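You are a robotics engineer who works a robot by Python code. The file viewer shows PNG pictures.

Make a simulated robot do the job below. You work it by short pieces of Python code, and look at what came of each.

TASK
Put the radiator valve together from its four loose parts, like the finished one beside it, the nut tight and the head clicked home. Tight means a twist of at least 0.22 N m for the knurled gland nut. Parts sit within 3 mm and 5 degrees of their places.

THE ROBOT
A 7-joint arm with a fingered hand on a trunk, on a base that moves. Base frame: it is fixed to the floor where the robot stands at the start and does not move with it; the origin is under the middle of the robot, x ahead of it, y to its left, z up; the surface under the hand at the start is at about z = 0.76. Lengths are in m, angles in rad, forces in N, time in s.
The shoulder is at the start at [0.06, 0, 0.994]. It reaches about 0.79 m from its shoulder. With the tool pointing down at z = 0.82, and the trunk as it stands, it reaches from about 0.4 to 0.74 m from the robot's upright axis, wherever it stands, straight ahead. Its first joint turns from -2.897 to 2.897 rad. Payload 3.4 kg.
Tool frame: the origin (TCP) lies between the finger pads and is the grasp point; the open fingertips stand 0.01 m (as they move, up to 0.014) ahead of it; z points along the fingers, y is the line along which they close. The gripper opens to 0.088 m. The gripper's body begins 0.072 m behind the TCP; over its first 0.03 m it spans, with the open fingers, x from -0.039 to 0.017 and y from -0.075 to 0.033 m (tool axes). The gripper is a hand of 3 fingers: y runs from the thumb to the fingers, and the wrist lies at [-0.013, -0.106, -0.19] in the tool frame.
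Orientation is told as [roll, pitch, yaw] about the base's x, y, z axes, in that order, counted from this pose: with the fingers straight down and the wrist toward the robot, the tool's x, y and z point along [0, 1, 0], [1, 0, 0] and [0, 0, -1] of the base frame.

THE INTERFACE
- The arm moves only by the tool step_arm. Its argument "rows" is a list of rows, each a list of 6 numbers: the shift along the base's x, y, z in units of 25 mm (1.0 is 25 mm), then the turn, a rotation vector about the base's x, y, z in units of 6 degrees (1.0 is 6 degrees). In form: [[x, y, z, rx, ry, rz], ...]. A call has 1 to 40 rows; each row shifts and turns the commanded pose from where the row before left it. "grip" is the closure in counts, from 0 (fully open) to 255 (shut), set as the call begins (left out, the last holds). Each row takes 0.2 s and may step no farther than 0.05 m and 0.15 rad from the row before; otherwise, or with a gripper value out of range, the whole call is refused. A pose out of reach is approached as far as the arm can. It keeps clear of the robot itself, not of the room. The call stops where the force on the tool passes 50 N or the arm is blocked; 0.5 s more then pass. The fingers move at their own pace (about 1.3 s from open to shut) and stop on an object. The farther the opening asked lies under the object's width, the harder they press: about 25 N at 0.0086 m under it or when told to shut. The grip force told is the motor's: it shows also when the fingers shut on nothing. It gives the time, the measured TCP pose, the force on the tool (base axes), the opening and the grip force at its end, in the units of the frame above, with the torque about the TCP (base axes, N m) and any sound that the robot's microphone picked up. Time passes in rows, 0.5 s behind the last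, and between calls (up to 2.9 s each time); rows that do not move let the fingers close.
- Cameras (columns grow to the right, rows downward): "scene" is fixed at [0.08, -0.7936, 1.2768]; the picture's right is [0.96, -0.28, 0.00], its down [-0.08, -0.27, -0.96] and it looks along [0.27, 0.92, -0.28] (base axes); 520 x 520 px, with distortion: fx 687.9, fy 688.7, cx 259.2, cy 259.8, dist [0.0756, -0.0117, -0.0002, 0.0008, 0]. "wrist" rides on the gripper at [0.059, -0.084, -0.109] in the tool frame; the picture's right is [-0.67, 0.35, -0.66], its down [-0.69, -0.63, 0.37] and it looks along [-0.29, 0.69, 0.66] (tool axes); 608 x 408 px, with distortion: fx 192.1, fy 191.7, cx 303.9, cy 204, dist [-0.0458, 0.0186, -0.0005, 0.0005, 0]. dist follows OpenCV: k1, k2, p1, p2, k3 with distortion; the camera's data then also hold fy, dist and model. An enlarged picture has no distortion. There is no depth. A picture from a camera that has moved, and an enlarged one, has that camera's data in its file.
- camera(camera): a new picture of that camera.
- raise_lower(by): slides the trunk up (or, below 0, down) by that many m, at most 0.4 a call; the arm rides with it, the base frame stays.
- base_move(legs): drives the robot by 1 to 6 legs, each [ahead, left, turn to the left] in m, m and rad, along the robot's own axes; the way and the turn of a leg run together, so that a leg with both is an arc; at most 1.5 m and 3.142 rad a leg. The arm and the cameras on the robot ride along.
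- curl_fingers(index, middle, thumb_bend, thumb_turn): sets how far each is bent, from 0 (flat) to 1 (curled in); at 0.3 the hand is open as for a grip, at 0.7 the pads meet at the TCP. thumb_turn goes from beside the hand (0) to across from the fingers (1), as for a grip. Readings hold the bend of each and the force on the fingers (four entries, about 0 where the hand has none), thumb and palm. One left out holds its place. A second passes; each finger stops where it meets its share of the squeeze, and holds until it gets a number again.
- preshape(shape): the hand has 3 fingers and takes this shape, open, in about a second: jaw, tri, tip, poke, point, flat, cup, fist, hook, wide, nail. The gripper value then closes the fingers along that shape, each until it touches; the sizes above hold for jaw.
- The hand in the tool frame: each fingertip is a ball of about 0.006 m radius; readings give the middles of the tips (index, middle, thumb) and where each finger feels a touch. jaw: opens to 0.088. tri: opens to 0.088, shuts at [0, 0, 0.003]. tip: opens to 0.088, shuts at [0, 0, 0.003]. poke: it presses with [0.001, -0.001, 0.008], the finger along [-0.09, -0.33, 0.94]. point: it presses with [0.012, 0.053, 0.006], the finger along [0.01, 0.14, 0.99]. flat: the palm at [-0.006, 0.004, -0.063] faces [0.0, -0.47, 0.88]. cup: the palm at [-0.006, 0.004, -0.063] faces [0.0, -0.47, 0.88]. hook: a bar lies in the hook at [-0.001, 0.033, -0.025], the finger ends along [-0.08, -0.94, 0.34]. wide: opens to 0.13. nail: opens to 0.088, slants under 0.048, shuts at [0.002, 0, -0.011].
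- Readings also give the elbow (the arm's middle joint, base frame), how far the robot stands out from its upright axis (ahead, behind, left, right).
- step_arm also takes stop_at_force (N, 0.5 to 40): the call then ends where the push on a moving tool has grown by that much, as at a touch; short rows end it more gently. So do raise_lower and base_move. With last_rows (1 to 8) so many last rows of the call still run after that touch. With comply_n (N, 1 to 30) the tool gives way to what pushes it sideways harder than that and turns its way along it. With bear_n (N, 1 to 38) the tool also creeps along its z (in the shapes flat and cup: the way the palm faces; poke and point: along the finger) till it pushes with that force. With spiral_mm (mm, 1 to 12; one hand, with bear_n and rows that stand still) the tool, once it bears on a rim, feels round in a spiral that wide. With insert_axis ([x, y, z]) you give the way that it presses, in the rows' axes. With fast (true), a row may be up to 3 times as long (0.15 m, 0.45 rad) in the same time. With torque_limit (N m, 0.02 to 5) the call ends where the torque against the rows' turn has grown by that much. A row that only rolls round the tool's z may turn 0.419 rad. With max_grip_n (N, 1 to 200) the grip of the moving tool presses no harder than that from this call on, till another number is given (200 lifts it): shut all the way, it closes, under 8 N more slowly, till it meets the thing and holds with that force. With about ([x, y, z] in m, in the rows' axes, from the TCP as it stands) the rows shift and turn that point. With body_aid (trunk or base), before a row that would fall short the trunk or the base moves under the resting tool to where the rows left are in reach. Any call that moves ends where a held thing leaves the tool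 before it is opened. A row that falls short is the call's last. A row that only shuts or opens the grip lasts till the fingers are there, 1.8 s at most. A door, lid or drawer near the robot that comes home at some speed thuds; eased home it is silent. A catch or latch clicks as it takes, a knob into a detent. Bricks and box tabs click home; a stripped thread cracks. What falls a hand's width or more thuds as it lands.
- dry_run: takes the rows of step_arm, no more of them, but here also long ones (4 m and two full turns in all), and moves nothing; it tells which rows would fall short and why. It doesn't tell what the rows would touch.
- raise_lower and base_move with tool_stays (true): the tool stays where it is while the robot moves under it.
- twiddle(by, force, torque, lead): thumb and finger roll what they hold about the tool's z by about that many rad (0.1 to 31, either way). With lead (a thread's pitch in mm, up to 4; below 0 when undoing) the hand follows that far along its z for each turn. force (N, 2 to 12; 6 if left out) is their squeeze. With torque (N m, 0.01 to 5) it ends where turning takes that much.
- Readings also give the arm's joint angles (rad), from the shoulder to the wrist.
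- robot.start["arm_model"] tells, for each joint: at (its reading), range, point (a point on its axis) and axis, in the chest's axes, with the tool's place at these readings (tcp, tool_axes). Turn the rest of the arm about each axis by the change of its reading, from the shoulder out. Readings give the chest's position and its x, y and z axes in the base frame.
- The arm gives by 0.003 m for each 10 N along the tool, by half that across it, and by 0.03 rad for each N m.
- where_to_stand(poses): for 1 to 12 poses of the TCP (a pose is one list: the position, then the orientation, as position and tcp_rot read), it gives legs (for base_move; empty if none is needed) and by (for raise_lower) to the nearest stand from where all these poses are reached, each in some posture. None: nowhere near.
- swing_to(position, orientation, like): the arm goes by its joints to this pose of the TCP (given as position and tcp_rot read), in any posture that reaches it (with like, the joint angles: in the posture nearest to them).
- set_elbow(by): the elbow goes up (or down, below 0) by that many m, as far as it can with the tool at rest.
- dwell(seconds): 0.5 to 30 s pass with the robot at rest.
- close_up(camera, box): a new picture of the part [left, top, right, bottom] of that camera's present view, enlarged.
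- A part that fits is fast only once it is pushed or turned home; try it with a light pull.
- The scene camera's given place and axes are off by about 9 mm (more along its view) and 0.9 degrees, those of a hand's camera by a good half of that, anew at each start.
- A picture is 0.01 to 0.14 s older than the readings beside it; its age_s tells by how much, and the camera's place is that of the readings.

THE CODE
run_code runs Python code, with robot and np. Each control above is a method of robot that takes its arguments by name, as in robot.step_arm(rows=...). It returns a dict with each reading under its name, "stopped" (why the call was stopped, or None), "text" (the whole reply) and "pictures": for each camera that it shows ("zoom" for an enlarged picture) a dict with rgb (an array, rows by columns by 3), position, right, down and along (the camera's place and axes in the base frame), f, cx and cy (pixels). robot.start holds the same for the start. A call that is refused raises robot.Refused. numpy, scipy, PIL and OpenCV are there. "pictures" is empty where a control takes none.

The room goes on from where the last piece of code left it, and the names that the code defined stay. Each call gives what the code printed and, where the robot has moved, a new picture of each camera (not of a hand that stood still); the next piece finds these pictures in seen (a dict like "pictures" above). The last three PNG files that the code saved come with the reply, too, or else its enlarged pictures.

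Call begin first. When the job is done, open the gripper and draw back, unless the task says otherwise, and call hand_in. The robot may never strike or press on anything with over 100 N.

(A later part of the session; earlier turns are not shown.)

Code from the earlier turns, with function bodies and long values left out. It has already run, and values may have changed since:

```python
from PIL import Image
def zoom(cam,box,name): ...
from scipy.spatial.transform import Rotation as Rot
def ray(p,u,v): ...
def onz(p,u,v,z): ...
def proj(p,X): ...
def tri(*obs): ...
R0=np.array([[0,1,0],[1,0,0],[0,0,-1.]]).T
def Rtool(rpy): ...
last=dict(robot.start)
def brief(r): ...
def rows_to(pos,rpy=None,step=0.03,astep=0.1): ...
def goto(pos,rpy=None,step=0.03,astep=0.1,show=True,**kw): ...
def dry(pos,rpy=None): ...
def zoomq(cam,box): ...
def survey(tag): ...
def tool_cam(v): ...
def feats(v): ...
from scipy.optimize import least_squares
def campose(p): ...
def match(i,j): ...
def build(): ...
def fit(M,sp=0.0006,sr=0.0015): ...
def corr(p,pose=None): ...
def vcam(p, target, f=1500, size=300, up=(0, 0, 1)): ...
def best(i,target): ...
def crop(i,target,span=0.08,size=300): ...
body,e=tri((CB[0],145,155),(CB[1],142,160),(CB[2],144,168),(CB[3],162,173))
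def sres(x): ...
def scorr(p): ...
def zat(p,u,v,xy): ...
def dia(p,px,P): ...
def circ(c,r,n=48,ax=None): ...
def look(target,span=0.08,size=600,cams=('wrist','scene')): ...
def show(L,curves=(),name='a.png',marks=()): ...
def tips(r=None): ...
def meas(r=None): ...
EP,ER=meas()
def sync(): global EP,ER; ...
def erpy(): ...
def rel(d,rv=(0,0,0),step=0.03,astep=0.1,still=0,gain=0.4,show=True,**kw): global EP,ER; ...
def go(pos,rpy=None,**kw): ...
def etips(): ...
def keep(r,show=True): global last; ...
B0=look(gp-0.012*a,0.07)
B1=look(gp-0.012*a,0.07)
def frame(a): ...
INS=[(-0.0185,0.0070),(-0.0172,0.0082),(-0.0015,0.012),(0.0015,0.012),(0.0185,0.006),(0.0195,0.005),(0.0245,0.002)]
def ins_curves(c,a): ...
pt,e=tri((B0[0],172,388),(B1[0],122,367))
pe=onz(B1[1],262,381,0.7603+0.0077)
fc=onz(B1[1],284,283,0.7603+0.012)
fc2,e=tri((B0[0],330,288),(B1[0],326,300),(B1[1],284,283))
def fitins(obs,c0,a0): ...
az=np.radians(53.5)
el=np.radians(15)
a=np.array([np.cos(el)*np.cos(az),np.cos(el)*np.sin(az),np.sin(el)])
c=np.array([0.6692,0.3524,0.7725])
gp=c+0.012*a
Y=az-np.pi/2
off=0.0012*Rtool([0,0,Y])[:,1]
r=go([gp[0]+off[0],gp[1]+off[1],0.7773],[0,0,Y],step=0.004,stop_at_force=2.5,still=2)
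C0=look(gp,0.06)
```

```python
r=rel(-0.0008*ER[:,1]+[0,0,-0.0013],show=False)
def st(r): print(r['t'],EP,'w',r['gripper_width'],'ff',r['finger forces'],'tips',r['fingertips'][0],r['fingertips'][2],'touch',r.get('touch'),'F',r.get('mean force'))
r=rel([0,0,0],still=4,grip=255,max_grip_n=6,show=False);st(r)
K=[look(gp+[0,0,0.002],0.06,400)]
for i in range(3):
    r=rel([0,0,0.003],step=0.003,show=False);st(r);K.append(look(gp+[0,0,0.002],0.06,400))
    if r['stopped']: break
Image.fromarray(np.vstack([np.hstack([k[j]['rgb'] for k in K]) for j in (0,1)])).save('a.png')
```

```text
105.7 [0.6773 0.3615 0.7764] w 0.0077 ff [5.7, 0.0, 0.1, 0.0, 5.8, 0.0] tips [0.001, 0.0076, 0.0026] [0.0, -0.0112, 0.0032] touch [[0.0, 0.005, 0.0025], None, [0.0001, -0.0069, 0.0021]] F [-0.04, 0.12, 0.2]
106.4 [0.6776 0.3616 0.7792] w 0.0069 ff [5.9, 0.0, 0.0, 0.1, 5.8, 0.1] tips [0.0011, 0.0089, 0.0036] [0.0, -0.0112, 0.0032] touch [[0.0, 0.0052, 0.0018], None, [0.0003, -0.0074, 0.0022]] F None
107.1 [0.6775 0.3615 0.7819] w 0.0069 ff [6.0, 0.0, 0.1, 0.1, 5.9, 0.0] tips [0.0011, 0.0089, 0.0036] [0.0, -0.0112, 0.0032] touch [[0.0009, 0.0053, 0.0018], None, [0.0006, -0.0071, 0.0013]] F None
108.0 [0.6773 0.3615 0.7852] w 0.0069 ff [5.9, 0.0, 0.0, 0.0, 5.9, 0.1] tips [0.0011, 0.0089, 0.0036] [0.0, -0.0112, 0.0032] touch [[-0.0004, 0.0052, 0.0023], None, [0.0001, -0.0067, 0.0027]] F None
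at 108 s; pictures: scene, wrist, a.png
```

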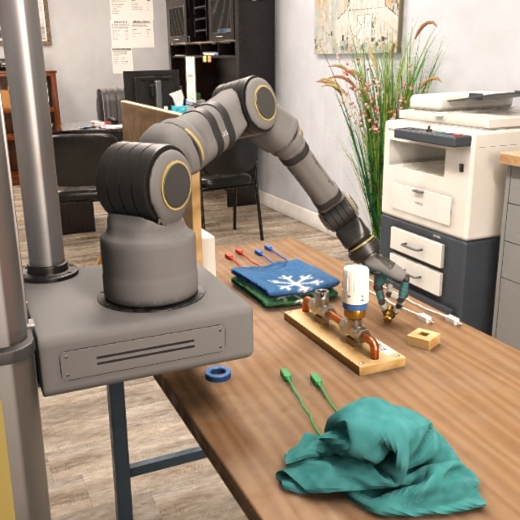

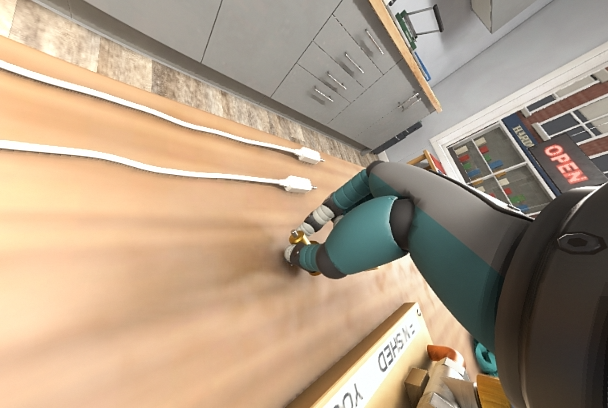

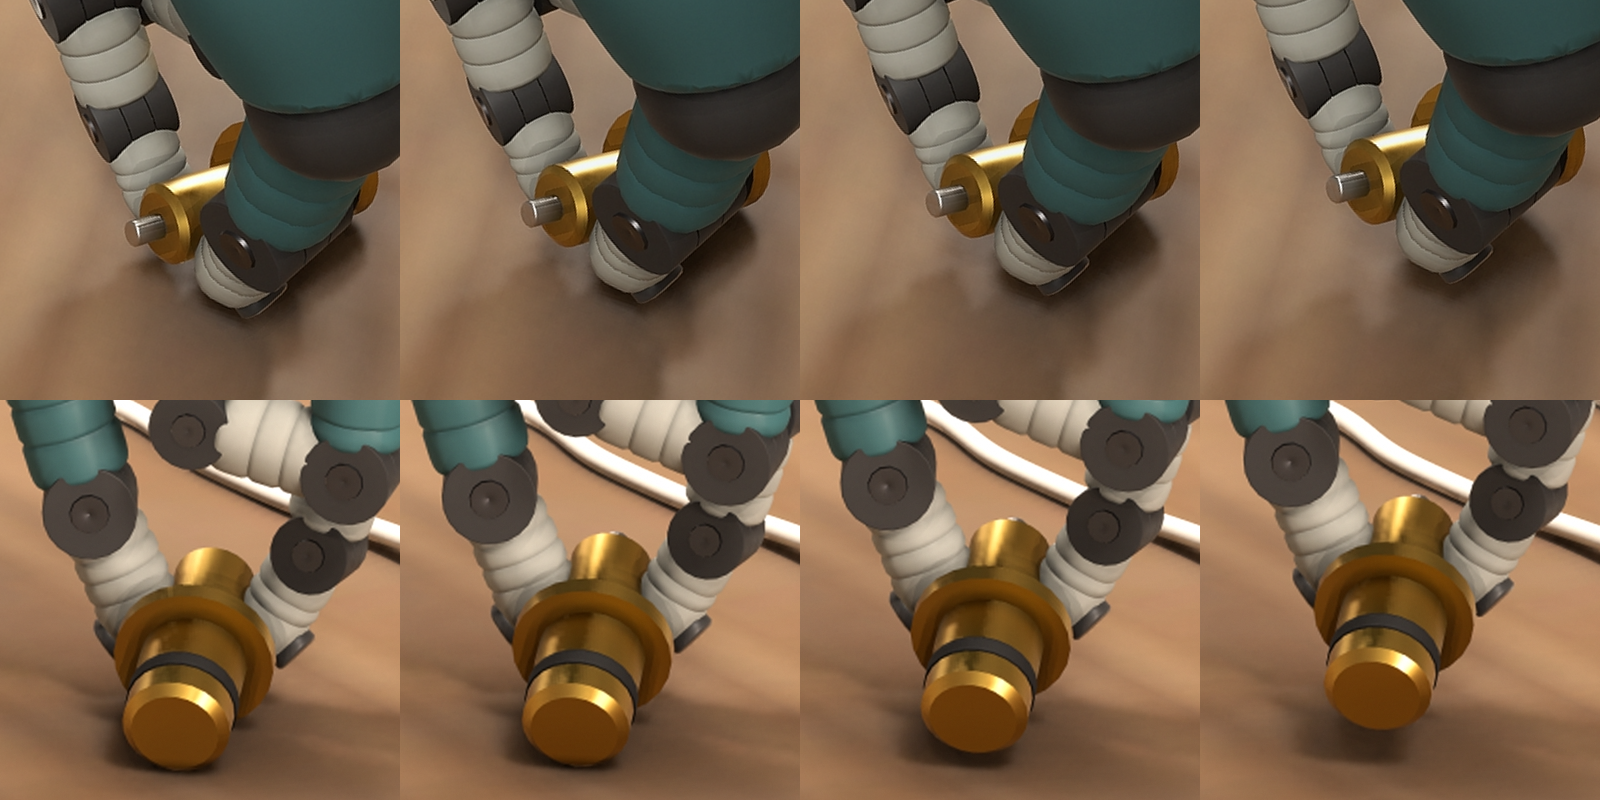

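```python
r=rel([0,0,0.006],step=0.003,show=False);st(r)
T=EP+[0,0,-0.008]
K=[look(T,0.06,500)]
for i in range(2):
    r=keep(robot.dwell(seconds=10),False);st(r);K.append(look(T,0.06,500))
Image.fromarray(np.vstack([np.hstack([k[j]['rgb'] for k in K]) for j in (0,1)])).save('a.png')
def Rside(psi,e):
    z=np.array([np.cos(e)*np.cos(psi),np.cos(e)*np.sin(psi),-np.sin(e)]);x=np.array([np.sin(e)*np.cos(psi),np.sin(e)*np.sin(psi),np.cos(e)])
    return np.stack([x,np.cross(z,x),z],1)
def rpy_of(R): return Rot.from_matrix(R@R0.T).as_euler('xyz')
for psi in (35,45,55):
    q=rpy_of(Rside(np.radians(psi),np.radians(22)));print(psi,q,robot.where_to_stand(poses=[[0.531,0.354,z,*map(float,q)] for z in (0.856,0.90)])['text'])
```

```text
108.9 [0.6774 0.3617 0.7909] w 0.0069 ff [5.5, 0.0, 0.0, 0.0, 5.6, 0.0] tips [-0.0004, 0.0095, 0.0042] [0.0013, -0.0097, 0.0014] touch [[0.0, 0.006, 0.0032], None, [0.0006, -0.0062, 0.0023]] F None
118.9 [0.6774 0.3617 0.7909] w 0.0075 ff [5.5, 0.0, 0.0, 0.0, 5.4, 0.1] tips [0.0007, 0.0087, 0.003] [0.0003, -0.0108, 0.0033] touch [[-0.0004, 0.0057, 0.0023], None, [-0.0001, -0.0075, 0.0015]] F [-0.03, 0.0, -0.63]
128.9 [0.6774 0.3617 0.7909] w 0.0081 ff [6.0, 0.0, 0.0, 0.0, 5.9, 0.0] tips [0.0007, 0.0087, 0.003] [0.0005, -0.0112, 0.0025] touch [[0.0003, 0.0051, 0.0023], None, [0.0001, -0.0058, 0.002]] F [0.01, -0.03, -0.51]
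35 [ 1.1868  0.     -0.9599] legs: []
by: 0.0
45 [ 1.1868  0.     -0.7854] legs: []
by: 0.0
55 [ 1.1868 -0.     -0.6109] legs: []
by: 0.0
at 129 s; pictures: scene, wrist, a.png
```

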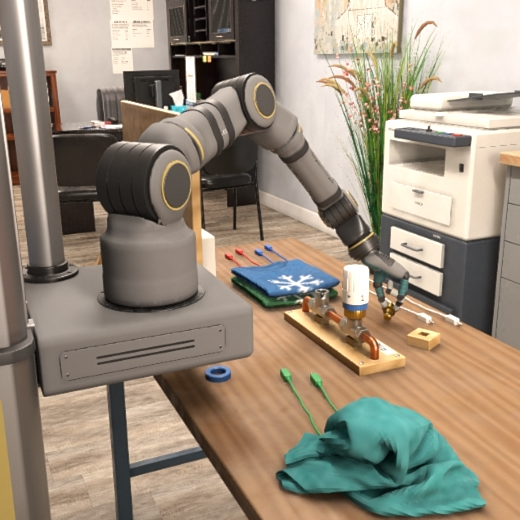

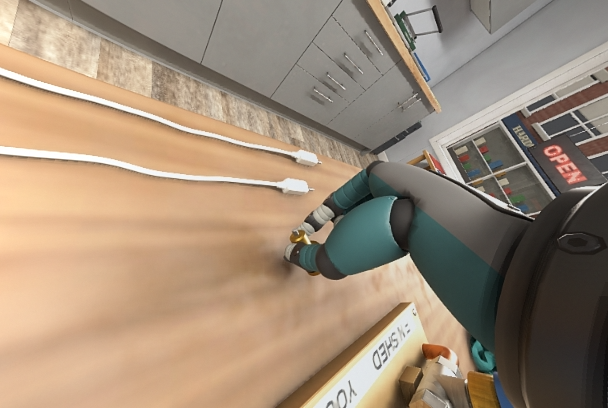

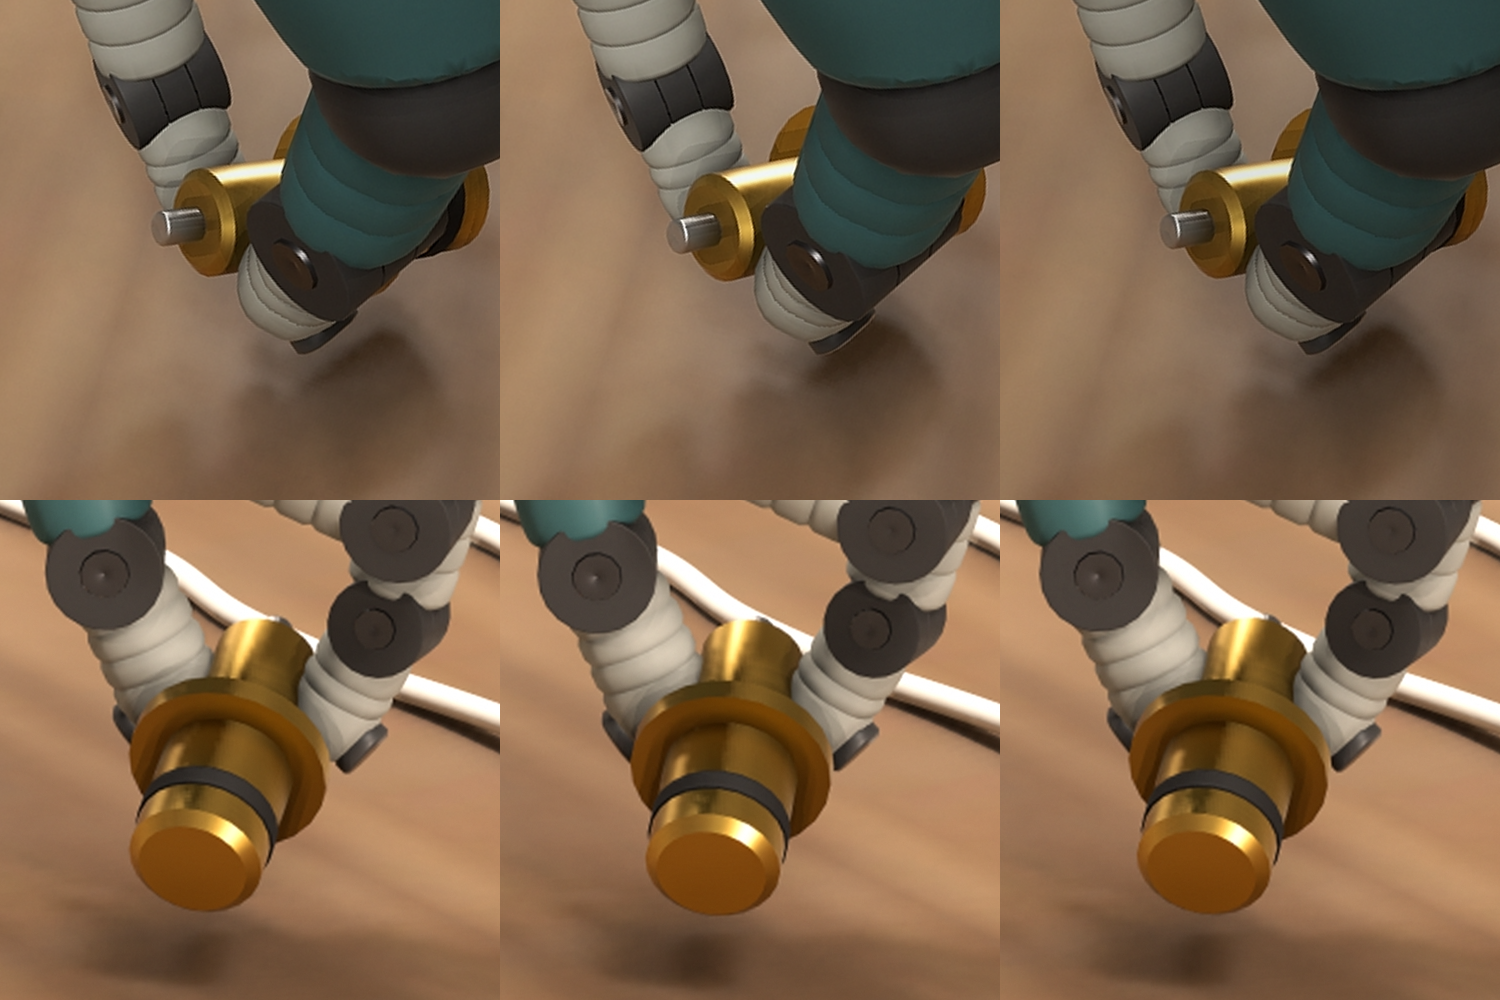

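```python
R1=Rside(np.radians(45),np.radians(23));q1=rpy_of(R1)
r=rel([-0.005,0.005,0.07],step=0.007,show=False);st(r)
if not r['stopped']:
    rv=Rot.from_matrix(R1@ER.T).as_rotvec();print(rv,np.linalg.norm(rv))
    d=np.array([0.665,0.385,0.92])-EP
    print(robot.dry_run(rows=[list(map(float,np.r_[d/10/0.025,rv/10/np.radians(6)]))]*10)['text'])
    r=rel(d*np.array([0.5,0.5,0.8]),rv*0.5,astep=0.05,show=False);st(r);print(r['elbow'],r['joint angles'])
show(look(EP,0.08))
```

```text
131.6 [0.6716 0.3671 0.8611] w 0.0081 ff [6.0, 0.0, 0.0, 0.0, 6.0, 0.1] tips [0.0007, 0.0087, 0.003] [0.0005, -0.0112, 0.0025] touch [[-0.0002, 0.0064, 0.0027], None, [-0.0002, -0.0057, 0.0022]] F None
[ 0.8867 -0.7632 -0.1317] 1.1773087815112724
every row is in reach
fingertips at the last pose, as now bent (base frame): [[0.673, 0.381, 0.92], [0.629, 0.353, 0.933], [0.658, 0.395, 0.921]]
134.5 [0.668  0.3758 0.9082] w 0.0081 ff [5.8, 0.0, 0.0, 0.0, 6.0, 0.0] tips [0.0007, 0.0087, 0.003] [0.0005, -0.0112, 0.0025] touch [[-0.0002, 0.0058, 0.0022], None, [-0.0005, -0.0049, 0.0018]] F None
[0.2622, 0.3456, 1.2507] [-1.227, 0.897, -0.902, 1.901, -0.902, 0.023, 2.695]
at 134 s; pictures: scene, wrist, a.png
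```

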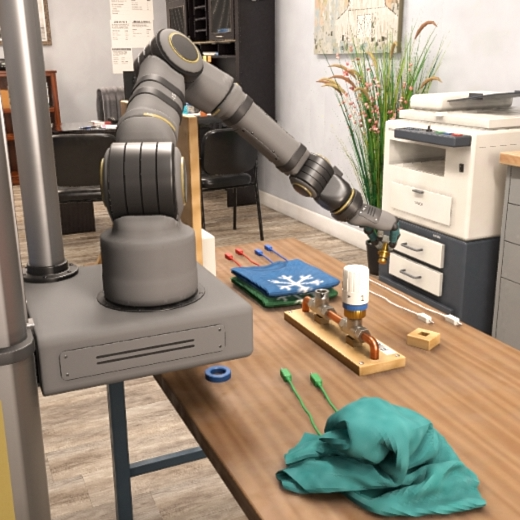

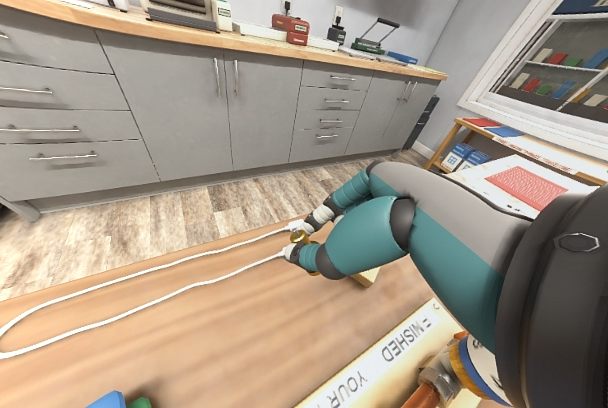

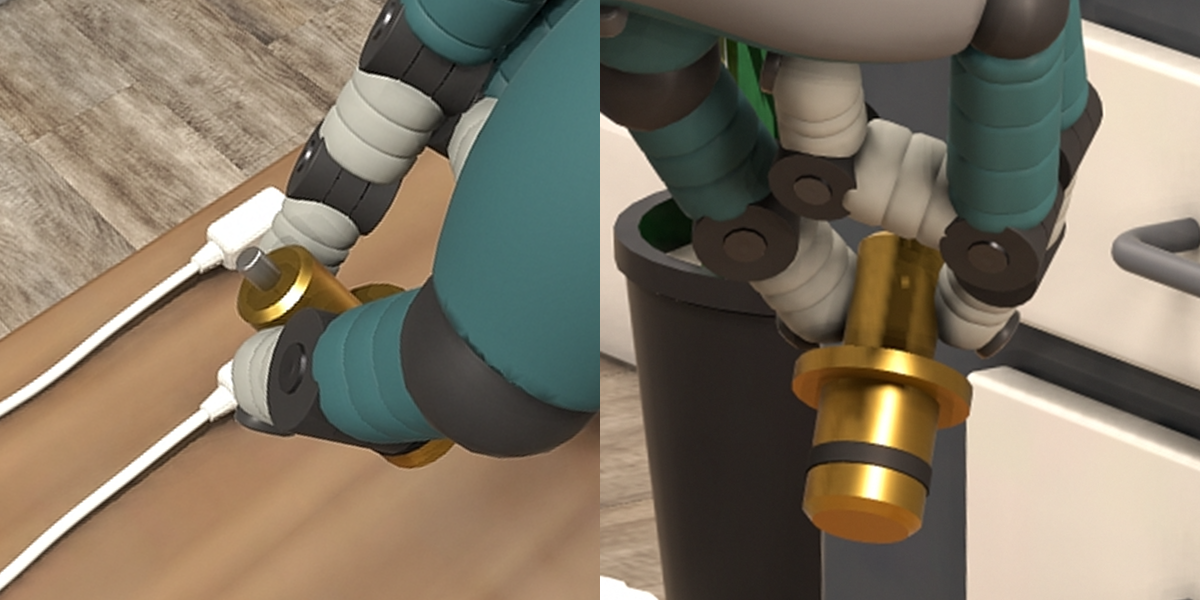

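```python
AM=robot.start['arm_model']
def fk(q,chest=None,axes=None):
    chest=np.array(last['chest position'] if chest is None else chest);A=np.array(last['chest axes'] if axes is None else axes).T
    R=np.eye(3);t=np.zeros(3);P=[]
    for i in range(7):
        p=np.array(AM['point'][i]);P.append(R@p+t)
        Ri=Rot.from_rotvec(np.array(AM['axis'][i])/np.linalg.norm(AM['axis'][i])*(q[i]-AM['at'][i])).as_matrix()
        t=t+R@(p-Ri@p);R=R@Ri
    P.append(R@np.array(AM['tcp'])+t)
    return chest+np.array(P)@A.T,A@R@np.array(AM['tool_axes']).T
P,Rr=fk(last['joint angles']);print(P,rpy_of(Rr),last['position'],last['tcp_rot'])
lo,hi=np.array(AM['range']).T
def ik(pos,R,q0,chest=None,axes=None,q3=None):
    q0=np.array(q0,float)
    def res(q):
        P,Rr=fk(q,chest,axes)
        return np.r_[(P[-1]-pos)*100,Rot.from_matrix(Rr@R.T).as_rotvec()*20,(q-q0)*0.02,[] if q3 is None else [(q[2]-q3)*2]]
    s=least_squares(res,np.clip(q0,lo+.02,hi-.02),bounds=(lo+.01,hi-.01));P,_=fk(s.x,chest,axes)
    return s.x,P,np.linalg.norm(s.fun[:6])
for chest in ([0.0145,0.1149,1.1021],[0.0145,0.1149,0.993]):
  for psi in (35,45,55):
    for q3 in (-0.6,-0.3,0,0.3):
        q,P,e=ik(np.array([0.531,0.354,0.86]),Rside(np.radians(psi),np.radians(23)),last['joint angles'],chest,None,q3)
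        print(chest[2],psi,q.round(2),'elbow',P[3].round(3),'wrist',P[5].round(3),round(e,3))
```

```text
[[0.1932 0.1379 0.9497]
 [0.1934 0.1379 1.1032]
 [0.2061 0.1977 1.1519]
 [0.2649 0.3444 1.2489]
 [0.354  0.3672 1.1981]
 [0.5123 0.3577 1.0584]
 [0.5649 0.353  1.0125]
 [0.6696 0.3742 0.9088]] [ 0.5833 -0.0173 -0.7107] [0.668, 0.3757, 0.9086] [0.584, -0.017, -0.709]
1.1021 35 [-1.19  1.14 -0.6   1.97  1.04 -0.73  1.51] elbow [0.154 0.359 1.185] wrist [0.323 0.338 0.922] 0.0
1.1021 35 [-0.89  1.01 -0.3   1.97  0.95 -0.95  1.33] elbow [0.208 0.32  1.213] wrist [0.323 0.338 0.922] 0.0
1.1021 35 [-0.58  0.97 -0.    1.97  0.85 -1.12  1.17] elbow [0.252 0.276 1.221] wrist [0.323 0.338 0.923] 0.0
1.1021 35 [-0.28  1.01  0.3   1.97  0.72 -1.28  1.  ] elbow [0.289 0.226 1.213] wrist [0.323 0.338 0.923] 0.0
1.1021 45 [-1.12  1.13 -0.6   2.04  0.67 -0.84  1.72] elbow [0.172 0.351 1.188] wrist [0.329 0.302 0.922] 0.0
1.1021 45 [-0.8   0.99 -0.3   2.04  0.62 -1.    1.46] elbow [0.224 0.305 1.217] wrist [0.329 0.302 0.922] 0.0
1.1021 45 [-0.48  0.95 -0.    2.04  0.55 -1.13  1.24] elbow [0.265 0.256 1.225] wrist [0.329 0.302 0.922] 0.0
1.1021 45 [-0.17  0.99  0.3   2.04  0.45 -1.24  1.03] elbow [0.298 0.202 1.217] wrist [0.329 0.302 0.923] 0.0
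1.1021 55 [-1.01  1.12 -0.6   2.07  0.36 -0.98  1.84] elbow [0.195 0.339 1.189] wrist [0.341 0.268 0.922] 0.0
1.1021 55 [-0.69  0.99 -0.3   2.07  0.3  -1.07  1.54] elbow [0.243 0.287 1.219] wrist [0.341 0.268 0.922] 0.0
1.1021 55 [-0.37  0.95 -0.    2.07  0.24 -1.13  1.29] elbow [0.278 0.233 1.227] wrist [0.341 0.268 0.922] 0.0
1.1021 55 [-0.05  0.99  0.3   2.07  0.16 -1.18  1.04] elbow [0.305 0.174 1.219] wrist [0.341 0.268 0.923] 0.0
0.993 35 [-1.15  0.69 -0.6   2.14  1.02 -0.73  1.19] elbow [0.146 0.296 1.177] wrist [0.323 0.338 0.922] 0.0
0.993 35 [-0.87  0.6  -0.3   2.14  0.99 -0.87  1.06] elbow [0.178 0.264 1.189] wrist [0.323 0.338 0.923] 0.0
0.993 35 [-0.58  0.58 -0.    2.14  0.95 -0.98  0.97] elbow [0.204 0.234 1.192] wrist [0.323 0.338 0.923] 0.0
0.993 35 [-0.3   0.6   0.3   2.14  0.9  -1.09  0.87] elbow [0.23  0.204 1.189] wrist [0.323 0.338 0.923] 0.0
0.993 45 [-1.06  0.65 -0.6   2.22  0.61 -0.76  1.41] elbow [0.159 0.282 1.184] wrist [0.329 0.302 0.922] 0.0
0.993 45 [-0.77  0.57 -0.3   2.22  0.63 -0.85  1.23] elbow [0.186 0.248 1.195] wrist [0.329 0.302 0.922] 0.0
0.993 45 [-0.48  0.54 -0.    2.22  0.62 -0.93  1.09] elbow [0.209 0.217 1.198] wrist [0.329 0.302 0.923] 0.0
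0.993 45 [-0.19  0.57  0.3   2.22  0.61 -1.01  0.96] elbow [0.231 0.185 1.195] wrist [0.329 0.302 0.923] 0.0
0.993 55 [-0.95  0.63 -0.6   2.25  0.23 -0.83  1.59] elbow [0.174 0.269 1.187] wrist [0.341 0.268 0.922] 0.0
0.993 55 [-0.66  0.55 -0.3   2.25  0.26 -0.87  1.38] elbow [0.198 0.232 1.198] wrist [0.341 0.268 0.922] 0.0
0.993 55 [-0.37  0.53 -0.    2.25  0.28 -0.9   1.22] elbow [0.216 0.199 1.201] wrist [0.341 0.268 0.923] 0.0
0.993 55 [-0.07  0.55  0.3   2.25  0.28 -0.94  1.06] elbow [0.234 0.166 1.198] wrist [0.341 0.268 0.923] 0.0
at 134 s; pictures: none, as the robot has not moved
```

```python
r=keep(robot.base_move(legs=[[-0.12,0,0]]));sync();st(r);print(r['robot x, y, heading'],r['elbow'],r['joint angles'])
Rt=Rside(np.radians(45),np.radians(25));pt=np.array([0.545,0.36,0.915])
q,P,e=ik(pt,Rt,[-0.8,1,-0.3,2,0.6,-1,1.46],None,None,-0.15);print(q,P[3],e)
q0=np.array(last['joint angles'])
for s in np.linspace(0,1,7):
    P,Rr=fk(q0+(q-q0)*s);print(round(s,2),P[-1],rpy_of(Rr),'elbow',P[3],'wrist',P[5])
```

```text
t 136.0 pos [0.5464, 0.3592, 0.9089] rot [0.584, -0.019, -0.709] F [-0.2, -0.5, 0.1] T [0.01, -0.01, 0.0] w 0.0081 gf 5.5 STOP: None
   > touch: [[-0.0002, 0.0054, 0.0018], -, [0.0, -0.0061, 0.003]]
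136.0 [0.5456 0.3595 0.9083] w 0.0081 ff [5.9, 0.1, 0.1, 0.1, 6.0, 0.0] tips [0.0007, 0.0087, 0.003] [0.0005, -0.0112, 0.0025] touch [[-0.0002, 0.0054, 0.0018], None, [0.0, -0.0061, 0.003]] F None
[0.0081, 0.1119, 0.129] [0.1409, 0.3287, 1.2462] [-1.227, 0.899, -0.901, 1.899, -0.902, 0.024, 2.695]
[-0.6116  0.7676 -0.15    2.0702  0.6072 -0.9114  1.2042] [0.2251 0.2576 1.2677] 1.2734341661180117e-05
0.0 [0.547  0.3589 0.9094] [ 0.5826 -0.0186 -0.7095] elbow [0.1423 0.3288 1.2493] wrist [0.3897 0.3424 1.0588]
0.17 [0.5247 0.3794 0.8755] [ 0.6264  0.1541 -0.6374] elbow [0.16   0.3202 1.2515] wrist [0.3863 0.3306 1.0363]
0.33 [0.5125 0.4007 0.8641] [ 0.7422  0.2535 -0.5628] elbow [0.1763 0.31   1.2541] wrist [0.3803 0.3215 1.0177]
0.5 [0.5124 0.414  0.8691] [ 0.8885  0.2687 -0.5161] elbow [0.191  0.2985 1.257 ] wrist [0.3724 0.315  1.0031]
0.67 [0.5218 0.4129 0.8835] [ 1.019   0.2135 -0.5327] elbow [0.2041 0.2858 1.2602] wrist [0.3635 0.311  0.9926]
0.83 [0.535  0.3947 0.9005] [ 1.1048  0.1161 -0.6264] elbow [0.2155 0.2721 1.2638] wrist [0.3541 0.3093 0.9862]
1.0 [0.545 0.36  0.915] [ 1.1345 -0.     -0.7854] elbow [0.2251 0.2576 1.2677] wrist [0.3448 0.3095 0.9837]
at 136 s; pictures: scene, wrist
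```

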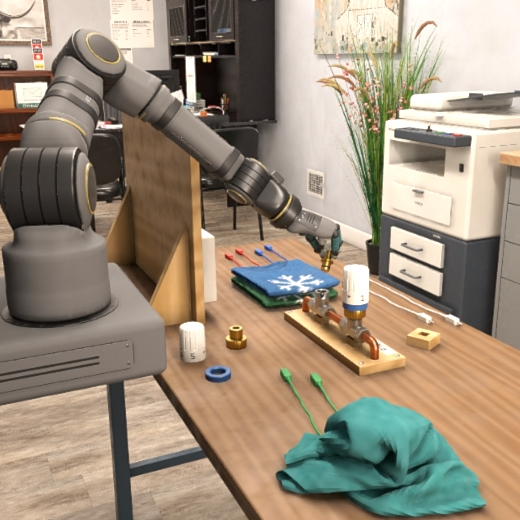

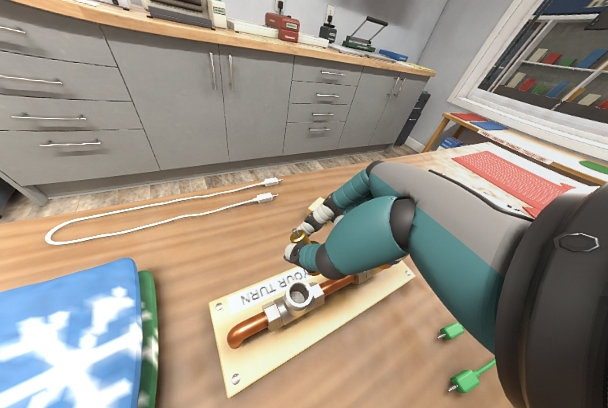

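```python
q1=q0+np.array([0.1,-0.08,0.1,0,1.45,-0.2,-1.45])
for s in np.linspace(0,1,6):
    P,Rr=fk(q0+(q1-q0)*s);print(round(s,2),P[-1],rpy_of(Rr),'elbow',P[3],'wrist',P[5])
P,Rr=fk(q1)
```

```text
0.0 [0.547  0.3589 0.9094] [ 0.5826 -0.0186 -0.7095] elbow [0.1423 0.3288 1.2493] wrist [0.3897 0.3424 1.0588]
0.2 [0.5452 0.3676 0.9082] [ 0.6065  0.0232 -0.6877] elbow [0.1456 0.3255 1.2523] wrist [0.3908 0.3409 1.0592]
0.4 [0.5467 0.3757 0.9113] [ 0.6451  0.0447 -0.6663] elbow [0.1487 0.3221 1.2553] wrist [0.3919 0.3395 1.0598]
0.6 [0.5514 0.3811 0.9179] [ 0.6902  0.0439 -0.6541] elbow [0.1517 0.3186 1.2583] wrist [0.3929 0.3381 1.0606]
0.8 [0.5585 0.3818 0.9266] [ 0.7328  0.0239 -0.6587] elbow [0.1545 0.315  1.2613] wrist [0.3939 0.3368 1.0616]
1.0 [0.5666 0.3768 0.9356] [ 0.7648 -0.0086 -0.6844] elbow [0.1572 0.3113 1.2643] wrist [0.3949 0.3355 1.0628]
at 136 s; pictures: none, as the robot has not moved
```

```python
r=keep(robot.swing_to(position=[float(x) for x in P[-1]],orientation=[float(x) for x in rpy_of(Rr)],like=[float(x) for x in q1]));sync();st(r);print(r['elbow'],r['joint angles'])
if not r['stopped']:
    r=go([0.533,0.356,0.905],rpy_of(Rside(np.radians(45),np.radians(27))),step=0.008,astep=0.04,show=False);st(r);print(r['elbow'],r['joint angles'])
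D0=look(EP+[0,0,-0.012],0.07);show(D0)
```

```text
t 138.3 pos [0.5662, 0.3756, 0.9358] rot [0.764, -0.01, -0.679] F [-0.5, -0.8, -1.1] T [-0.01, 0.01, 0.04] w 0.0081 gf 5.7 STOP: None
   > touch: [[0.0001, 0.007, 0.0028], -, [0.0006, -0.0058, 0.0021]]
138.3 [0.5666 0.3765 0.9356] w 0.0081 ff [5.9, 0.0, 0.0, 0.0, 5.9, 0.0] tips [0.0007, 0.0087, 0.003] [0.0005, -0.0112, 0.0025] touch [[0.0001, 0.007, 0.0028], None, [0.0006, -0.0058, 0.0021]] F None
[0.1566, 0.3087, 1.2673] [-1.117, 0.806, -0.796, 1.899, 0.538, -0.173, 1.239]
140.7 [0.5329 0.3558 0.9047] w 0.0077 ff [5.8, 0.1, 0.0, 0.0, 5.9, 0.0] tips [0.0007, 0.0087, 0.003] [0.0014, -0.0099, 0.0026] touch [[0.0004, 0.0061, 0.0013], None, [-0.0004, -0.006, 0.0016]] F None
[0.1735, 0.3162, 1.25] [-1.038, 0.878, -0.571, 2.103, 0.63, -0.744, 1.496]
at 141 s; pictures: scene, wrist, a.png
```

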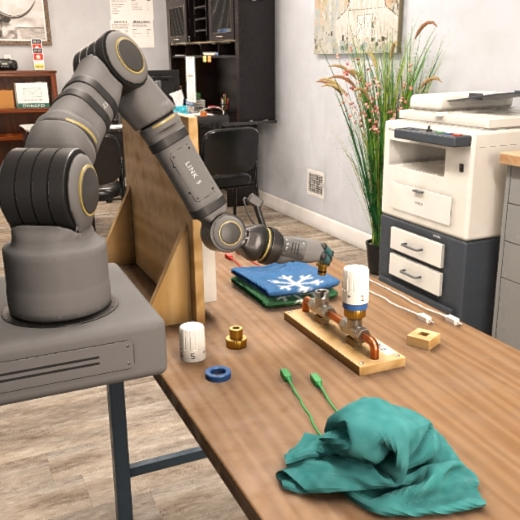

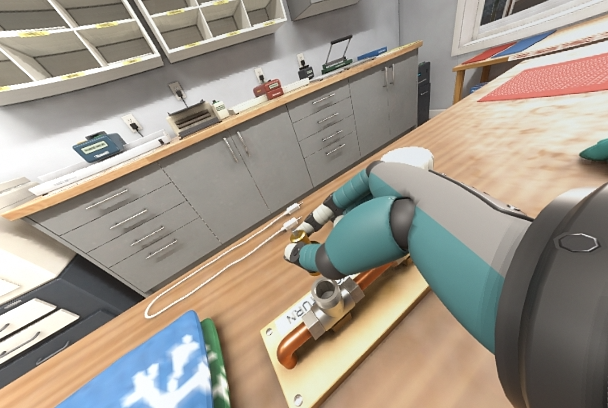

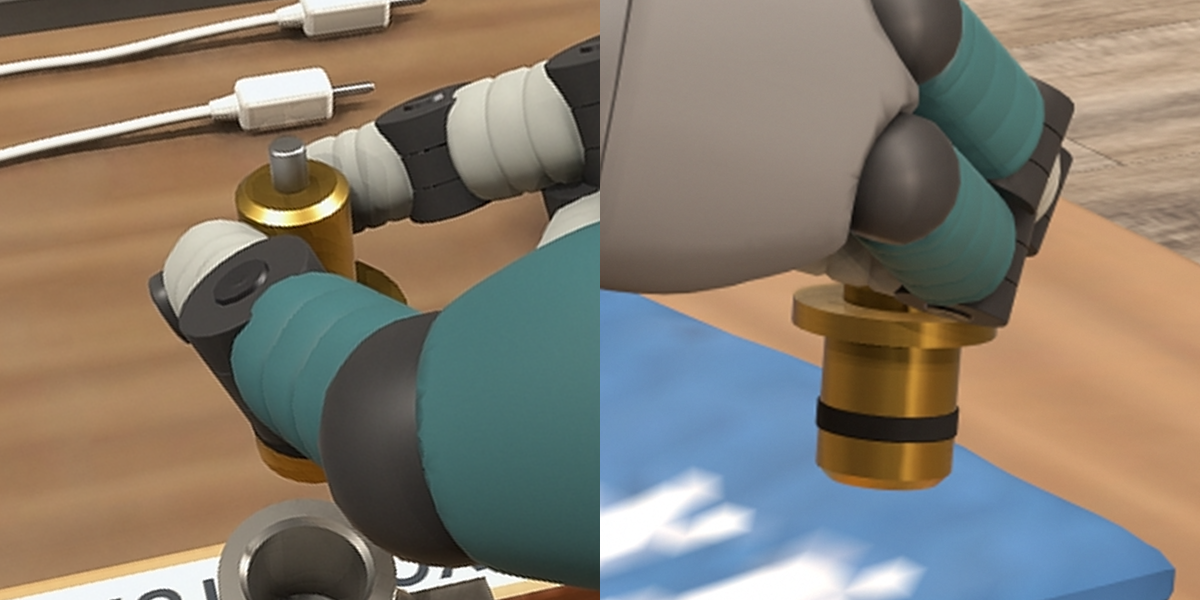

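```python
def fitc(pts,cpts,c0,a0=(0,0,1),prior=None):
    def ax(x):
        a=np.array([x[3],x[4],1.]);return a/np.linalg.norm(a)
    def res(x):
        a=ax(x);A=frame(a);r=[]
        for p,s,u,v in pts: r+=list((proj(p,x[:3]+s*a)[0]-[u,v])*np.linalg.norm(p['position']-x[:3])/p['f']*1000)
        for p,s,rad,L in cpts:
            q=proj(p,circ(x[:3]+s*a,rad,721,A));k=np.linalg.norm(p['position']-x[:3])/p['f']*1000
            for uv in L:
                d=np.linalg.norm(q-uv,axis=1);i=min(d.argmin(),719);t=q[i+1]-q[i];t/=np.linalg.norm(t)
                r.append(k*((uv[0]-q[i,0])*t[1]-(uv[1]-q[i,1])*t[0]))
        return np.array(r)
    s=least_squares(res,np.r_[c0,a0[0]/a0[2],a0[1]/a0[2]],x_scale=[.001]*3+[.05]*2,diff_step=None);x=s.x
    print('c',x[:3],'a',ax(x),'tilt deg',np.degrees(np.arccos(ax(x)[2])).round(1),'res',s.fun.round(2));return x[:3],ax(x)
INS=[(-0.0185,0.0068),(-0.0172,0.008),(-0.0015,0.012),(0.0015,0.012),(0.0190,0.006),(0.020,0.005),(0.025,0.002)]
c,a=fitc([(D0[0],0.025,287,148),(D0[0],0.019,293,195),(D0[1],0,296,316),(D0[1],-0.0172,284,468)],
 [(D0[0],-0.0172,0.008,[(258,447),(270,470),(300,481)]),(D0[0],0.0015,0.012,[(360,262),(395,283)])],EP+[0,0,-0.012])
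show(D0,ins_curves(c,a));print(ER.T@(c-EP),ER.T@a)
```

```text
c [0.5315 0.3555 0.8898] a [0.0962 0.0599 0.9936] tilt deg 6.5 res [ 0.07 -0.05 -0.15 -0.15 -0.74  1.03 -0.51  0.07  0.42 -0.67 -0.9   0.3  -0.06]
[-0.0138 -0.0007  0.0057] [ 0.9351  0.026  -0.3533]
at 141 s; pictures: a.png
```

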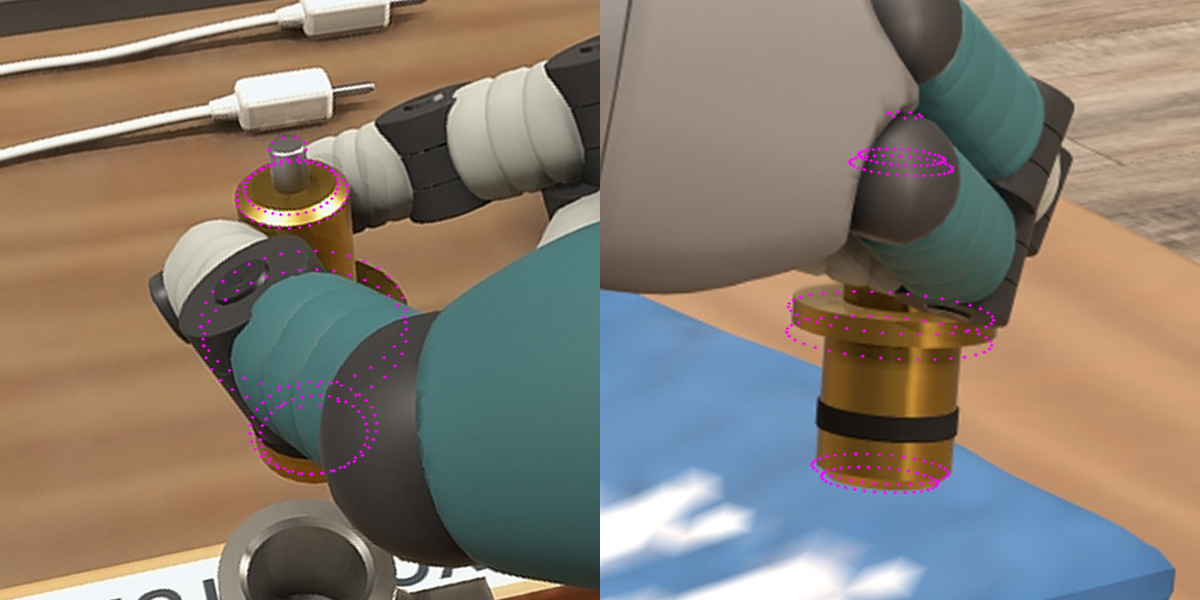

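```python
ct=ER.T@(c-EP);at=ER.T@a
rv=np.cross(a,[0,0,1]);rv*=np.arcsin(np.linalg.norm(rv))/np.linalg.norm(rv)
Rn=Rot.from_rotvec(rv).as_matrix()@ER
tgt=np.array([body[0],body[1],0.841+0.0185+0.005])-Rn@ct
r=go(tgt+[0,0,0.012],rpy_of(Rn),step=0.006,astep=0.04,show=False);st(r)
r=go(tgt,rpy_of(Rn),step=0.004,stop_at_force=2.5,show=False);st(r);print(r['elbow'])
D0=look([body[0],body[1],0.855],0.065,700);show(D0,ins_curves(EP+ER@ct,ER@at)+[circ(body,0.013)])
```

```text
141.9 [0.5313 0.353  0.8918] w 0.0077 ff [5.8, 0.1, 0.0, 0.0, 5.9, 0.1] tips [0.0007, 0.0087, 0.003] [0.0014, -0.0099, 0.0026] touch [[-0.0001, 0.0055, 0.0023], None, [0.0006, -0.0059, 0.0015]] F None
143.2 [0.5311 0.3541 0.8796] w 0.0077 ff [5.9, 0.0, 0.1, 0.0, 5.9, 0.0] tips [0.0007, 0.0087, 0.003] [0.0014, -0.0099, 0.0026] touch [[-0.0002, 0.0058, 0.001], None, [0.0004, -0.0066, 0.0022]] F None
[0.1818, 0.3344, 1.2102]
at 143 s; pictures: scene, wrist, a.png
```

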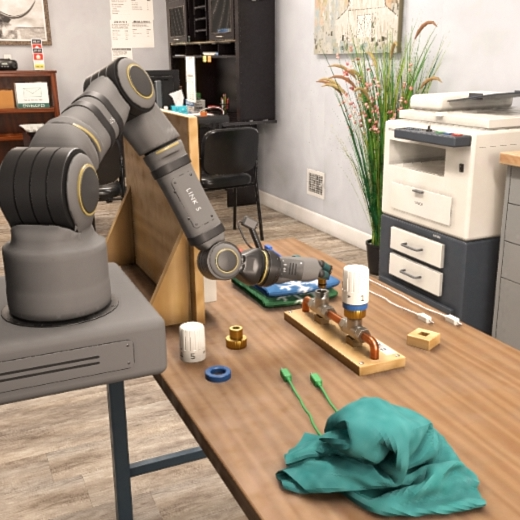

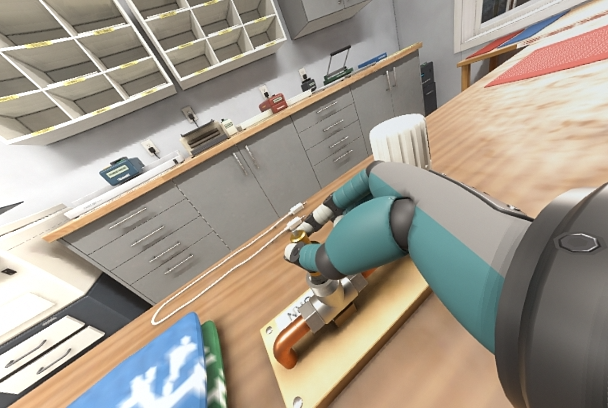

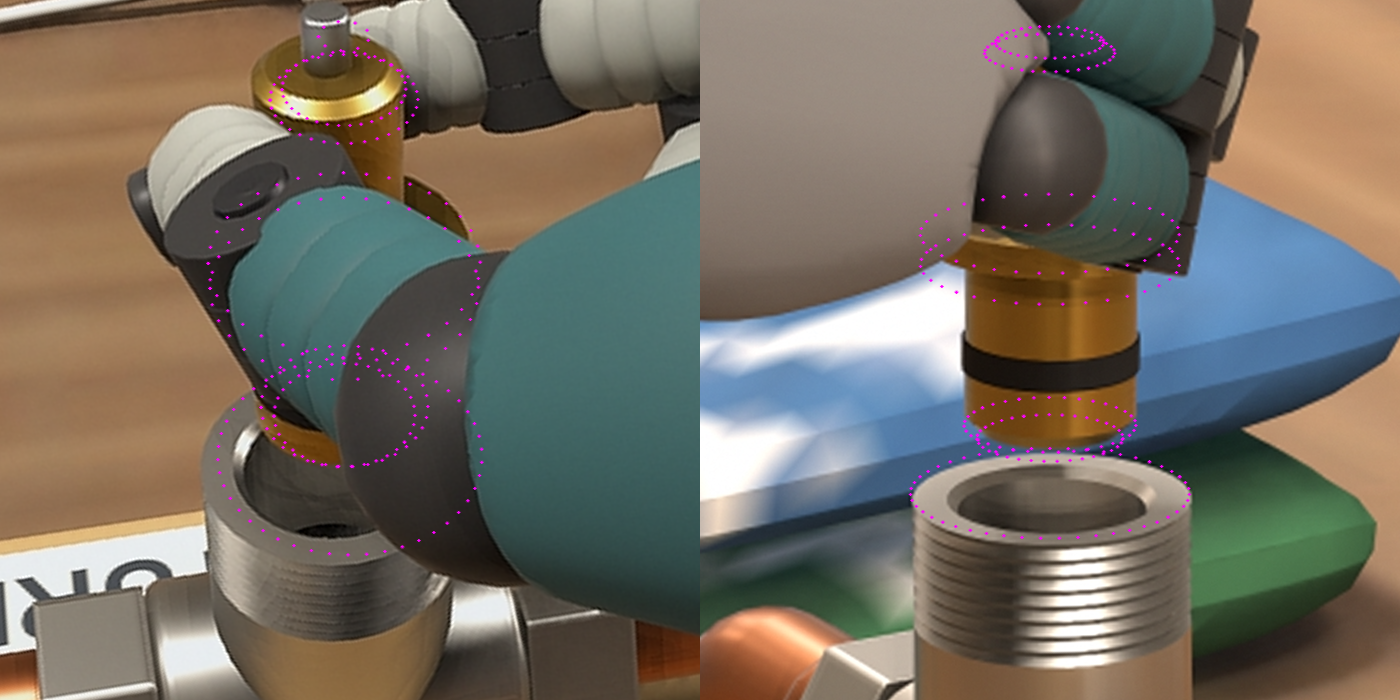

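```python
r=rel([0,0,-0.020],step=0.001,stop_at_force=3);st(r)
D0=look([body[0],body[1],0.852],0.065,700);show(D0)
```

```text
t 147.7 pos [0.533, 0.3553, 0.8609] rot [1.215, -0.029, -0.793] F [-0.6, -1.1, -0.9] T [-0.03, -0.01, 0.01] w 0.0077 gf 5.7 STOP: None
   > touch: [[0.0004, 0.006, 0.0029], -, [0.0008, -0.0058, 0.0021]]
   > joints allow a turn about the tool's z of: [6.283, -1.745]
   est [0.5314 0.3546 0.8597] [ 1.2121 -0.0263 -0.7908] meas [0.5318 0.3555 0.8598]
147.7 [0.5314 0.3546 0.8597] w 0.0077 ff [5.9, 0.0, 0.0, 0.0, 5.9, 0.0] tips [0.0007, 0.0087, 0.003] [0.0014, -0.0099, 0.0026] touch [[0.0004, 0.006, 0.0029], None, [0.0008, -0.0058, 0.0021]] F None
at 148 s; pictures: scene, wrist, a.png
```

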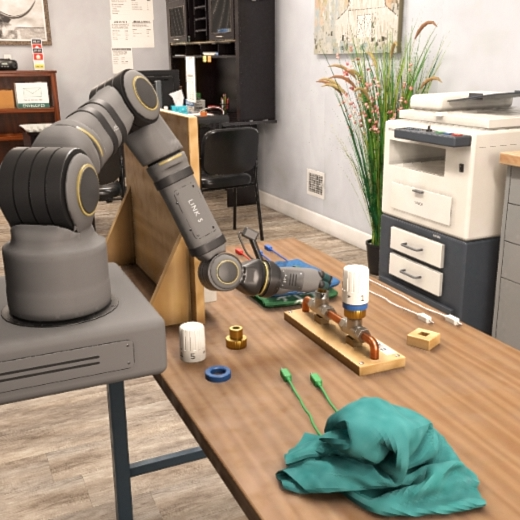

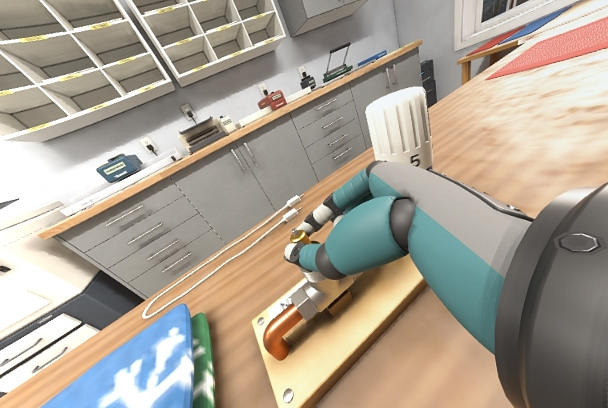

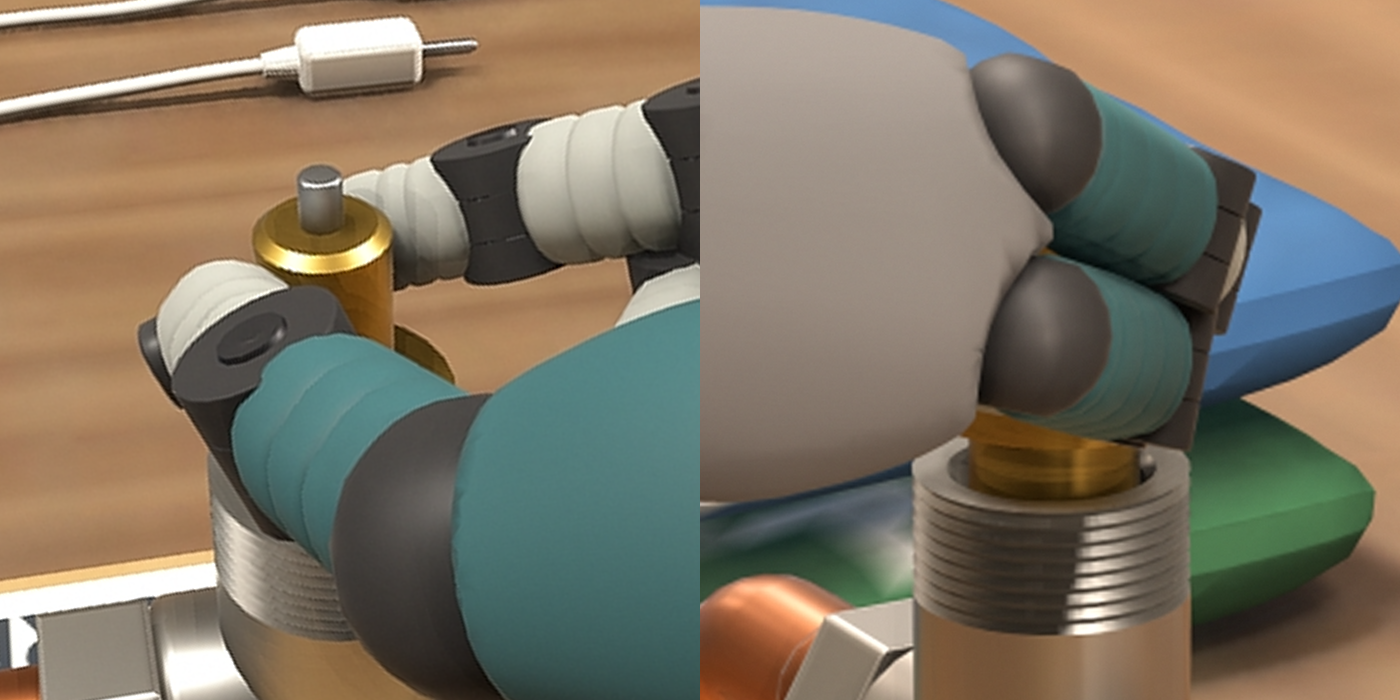

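```python
r=rel([0,0,-0.007],step=0.0007,stop_at_force=3.5,still=2);st(r)
D0=look([body[0],body[1],0.852],0.065,700);show(D0)
```

```text
t 150.3 pos [0.5318, 0.356, 0.8537] rot [1.213, -0.029, -0.79] F [-0.3, 0.3, 0.6] T [0.01, -0.03, -0.01] w 0.0085 gf 6.3 STOP: stopped in row 11: the force on the tool changed by as much as was asked; the commanded pose now lies on the row's line, as far along as the tool got
   > touch: [[-0.0004, 0.0058, 0.0032], -, [0.001, -0.006, 0.0016]]
   > joints allow a turn about the tool's z of: [6.283, -1.571]
   > stopped in row 11: the force on the tool changed by as much as was asked; the commanded pose now lies on the row's line, as far along as the tool got
   est [0.5316 0.356  0.8533] [ 1.2134 -0.0279 -0.7912] meas [0.5316 0.356  0.8533]
150.3 [0.5316 0.356  0.8533] w 0.0085 ff [6.0, 0.0, 0.1, 0.0, 6.1, 0.0] tips [0.0007, 0.0087, 0.003] [0.0014, -0.0099, 0.0026] touch [[-0.0004, 0.0058, 0.0032], None, [0.001, -0.006, 0.0016]] F None
at 150 s; pictures: scene, wrist, a.png
```

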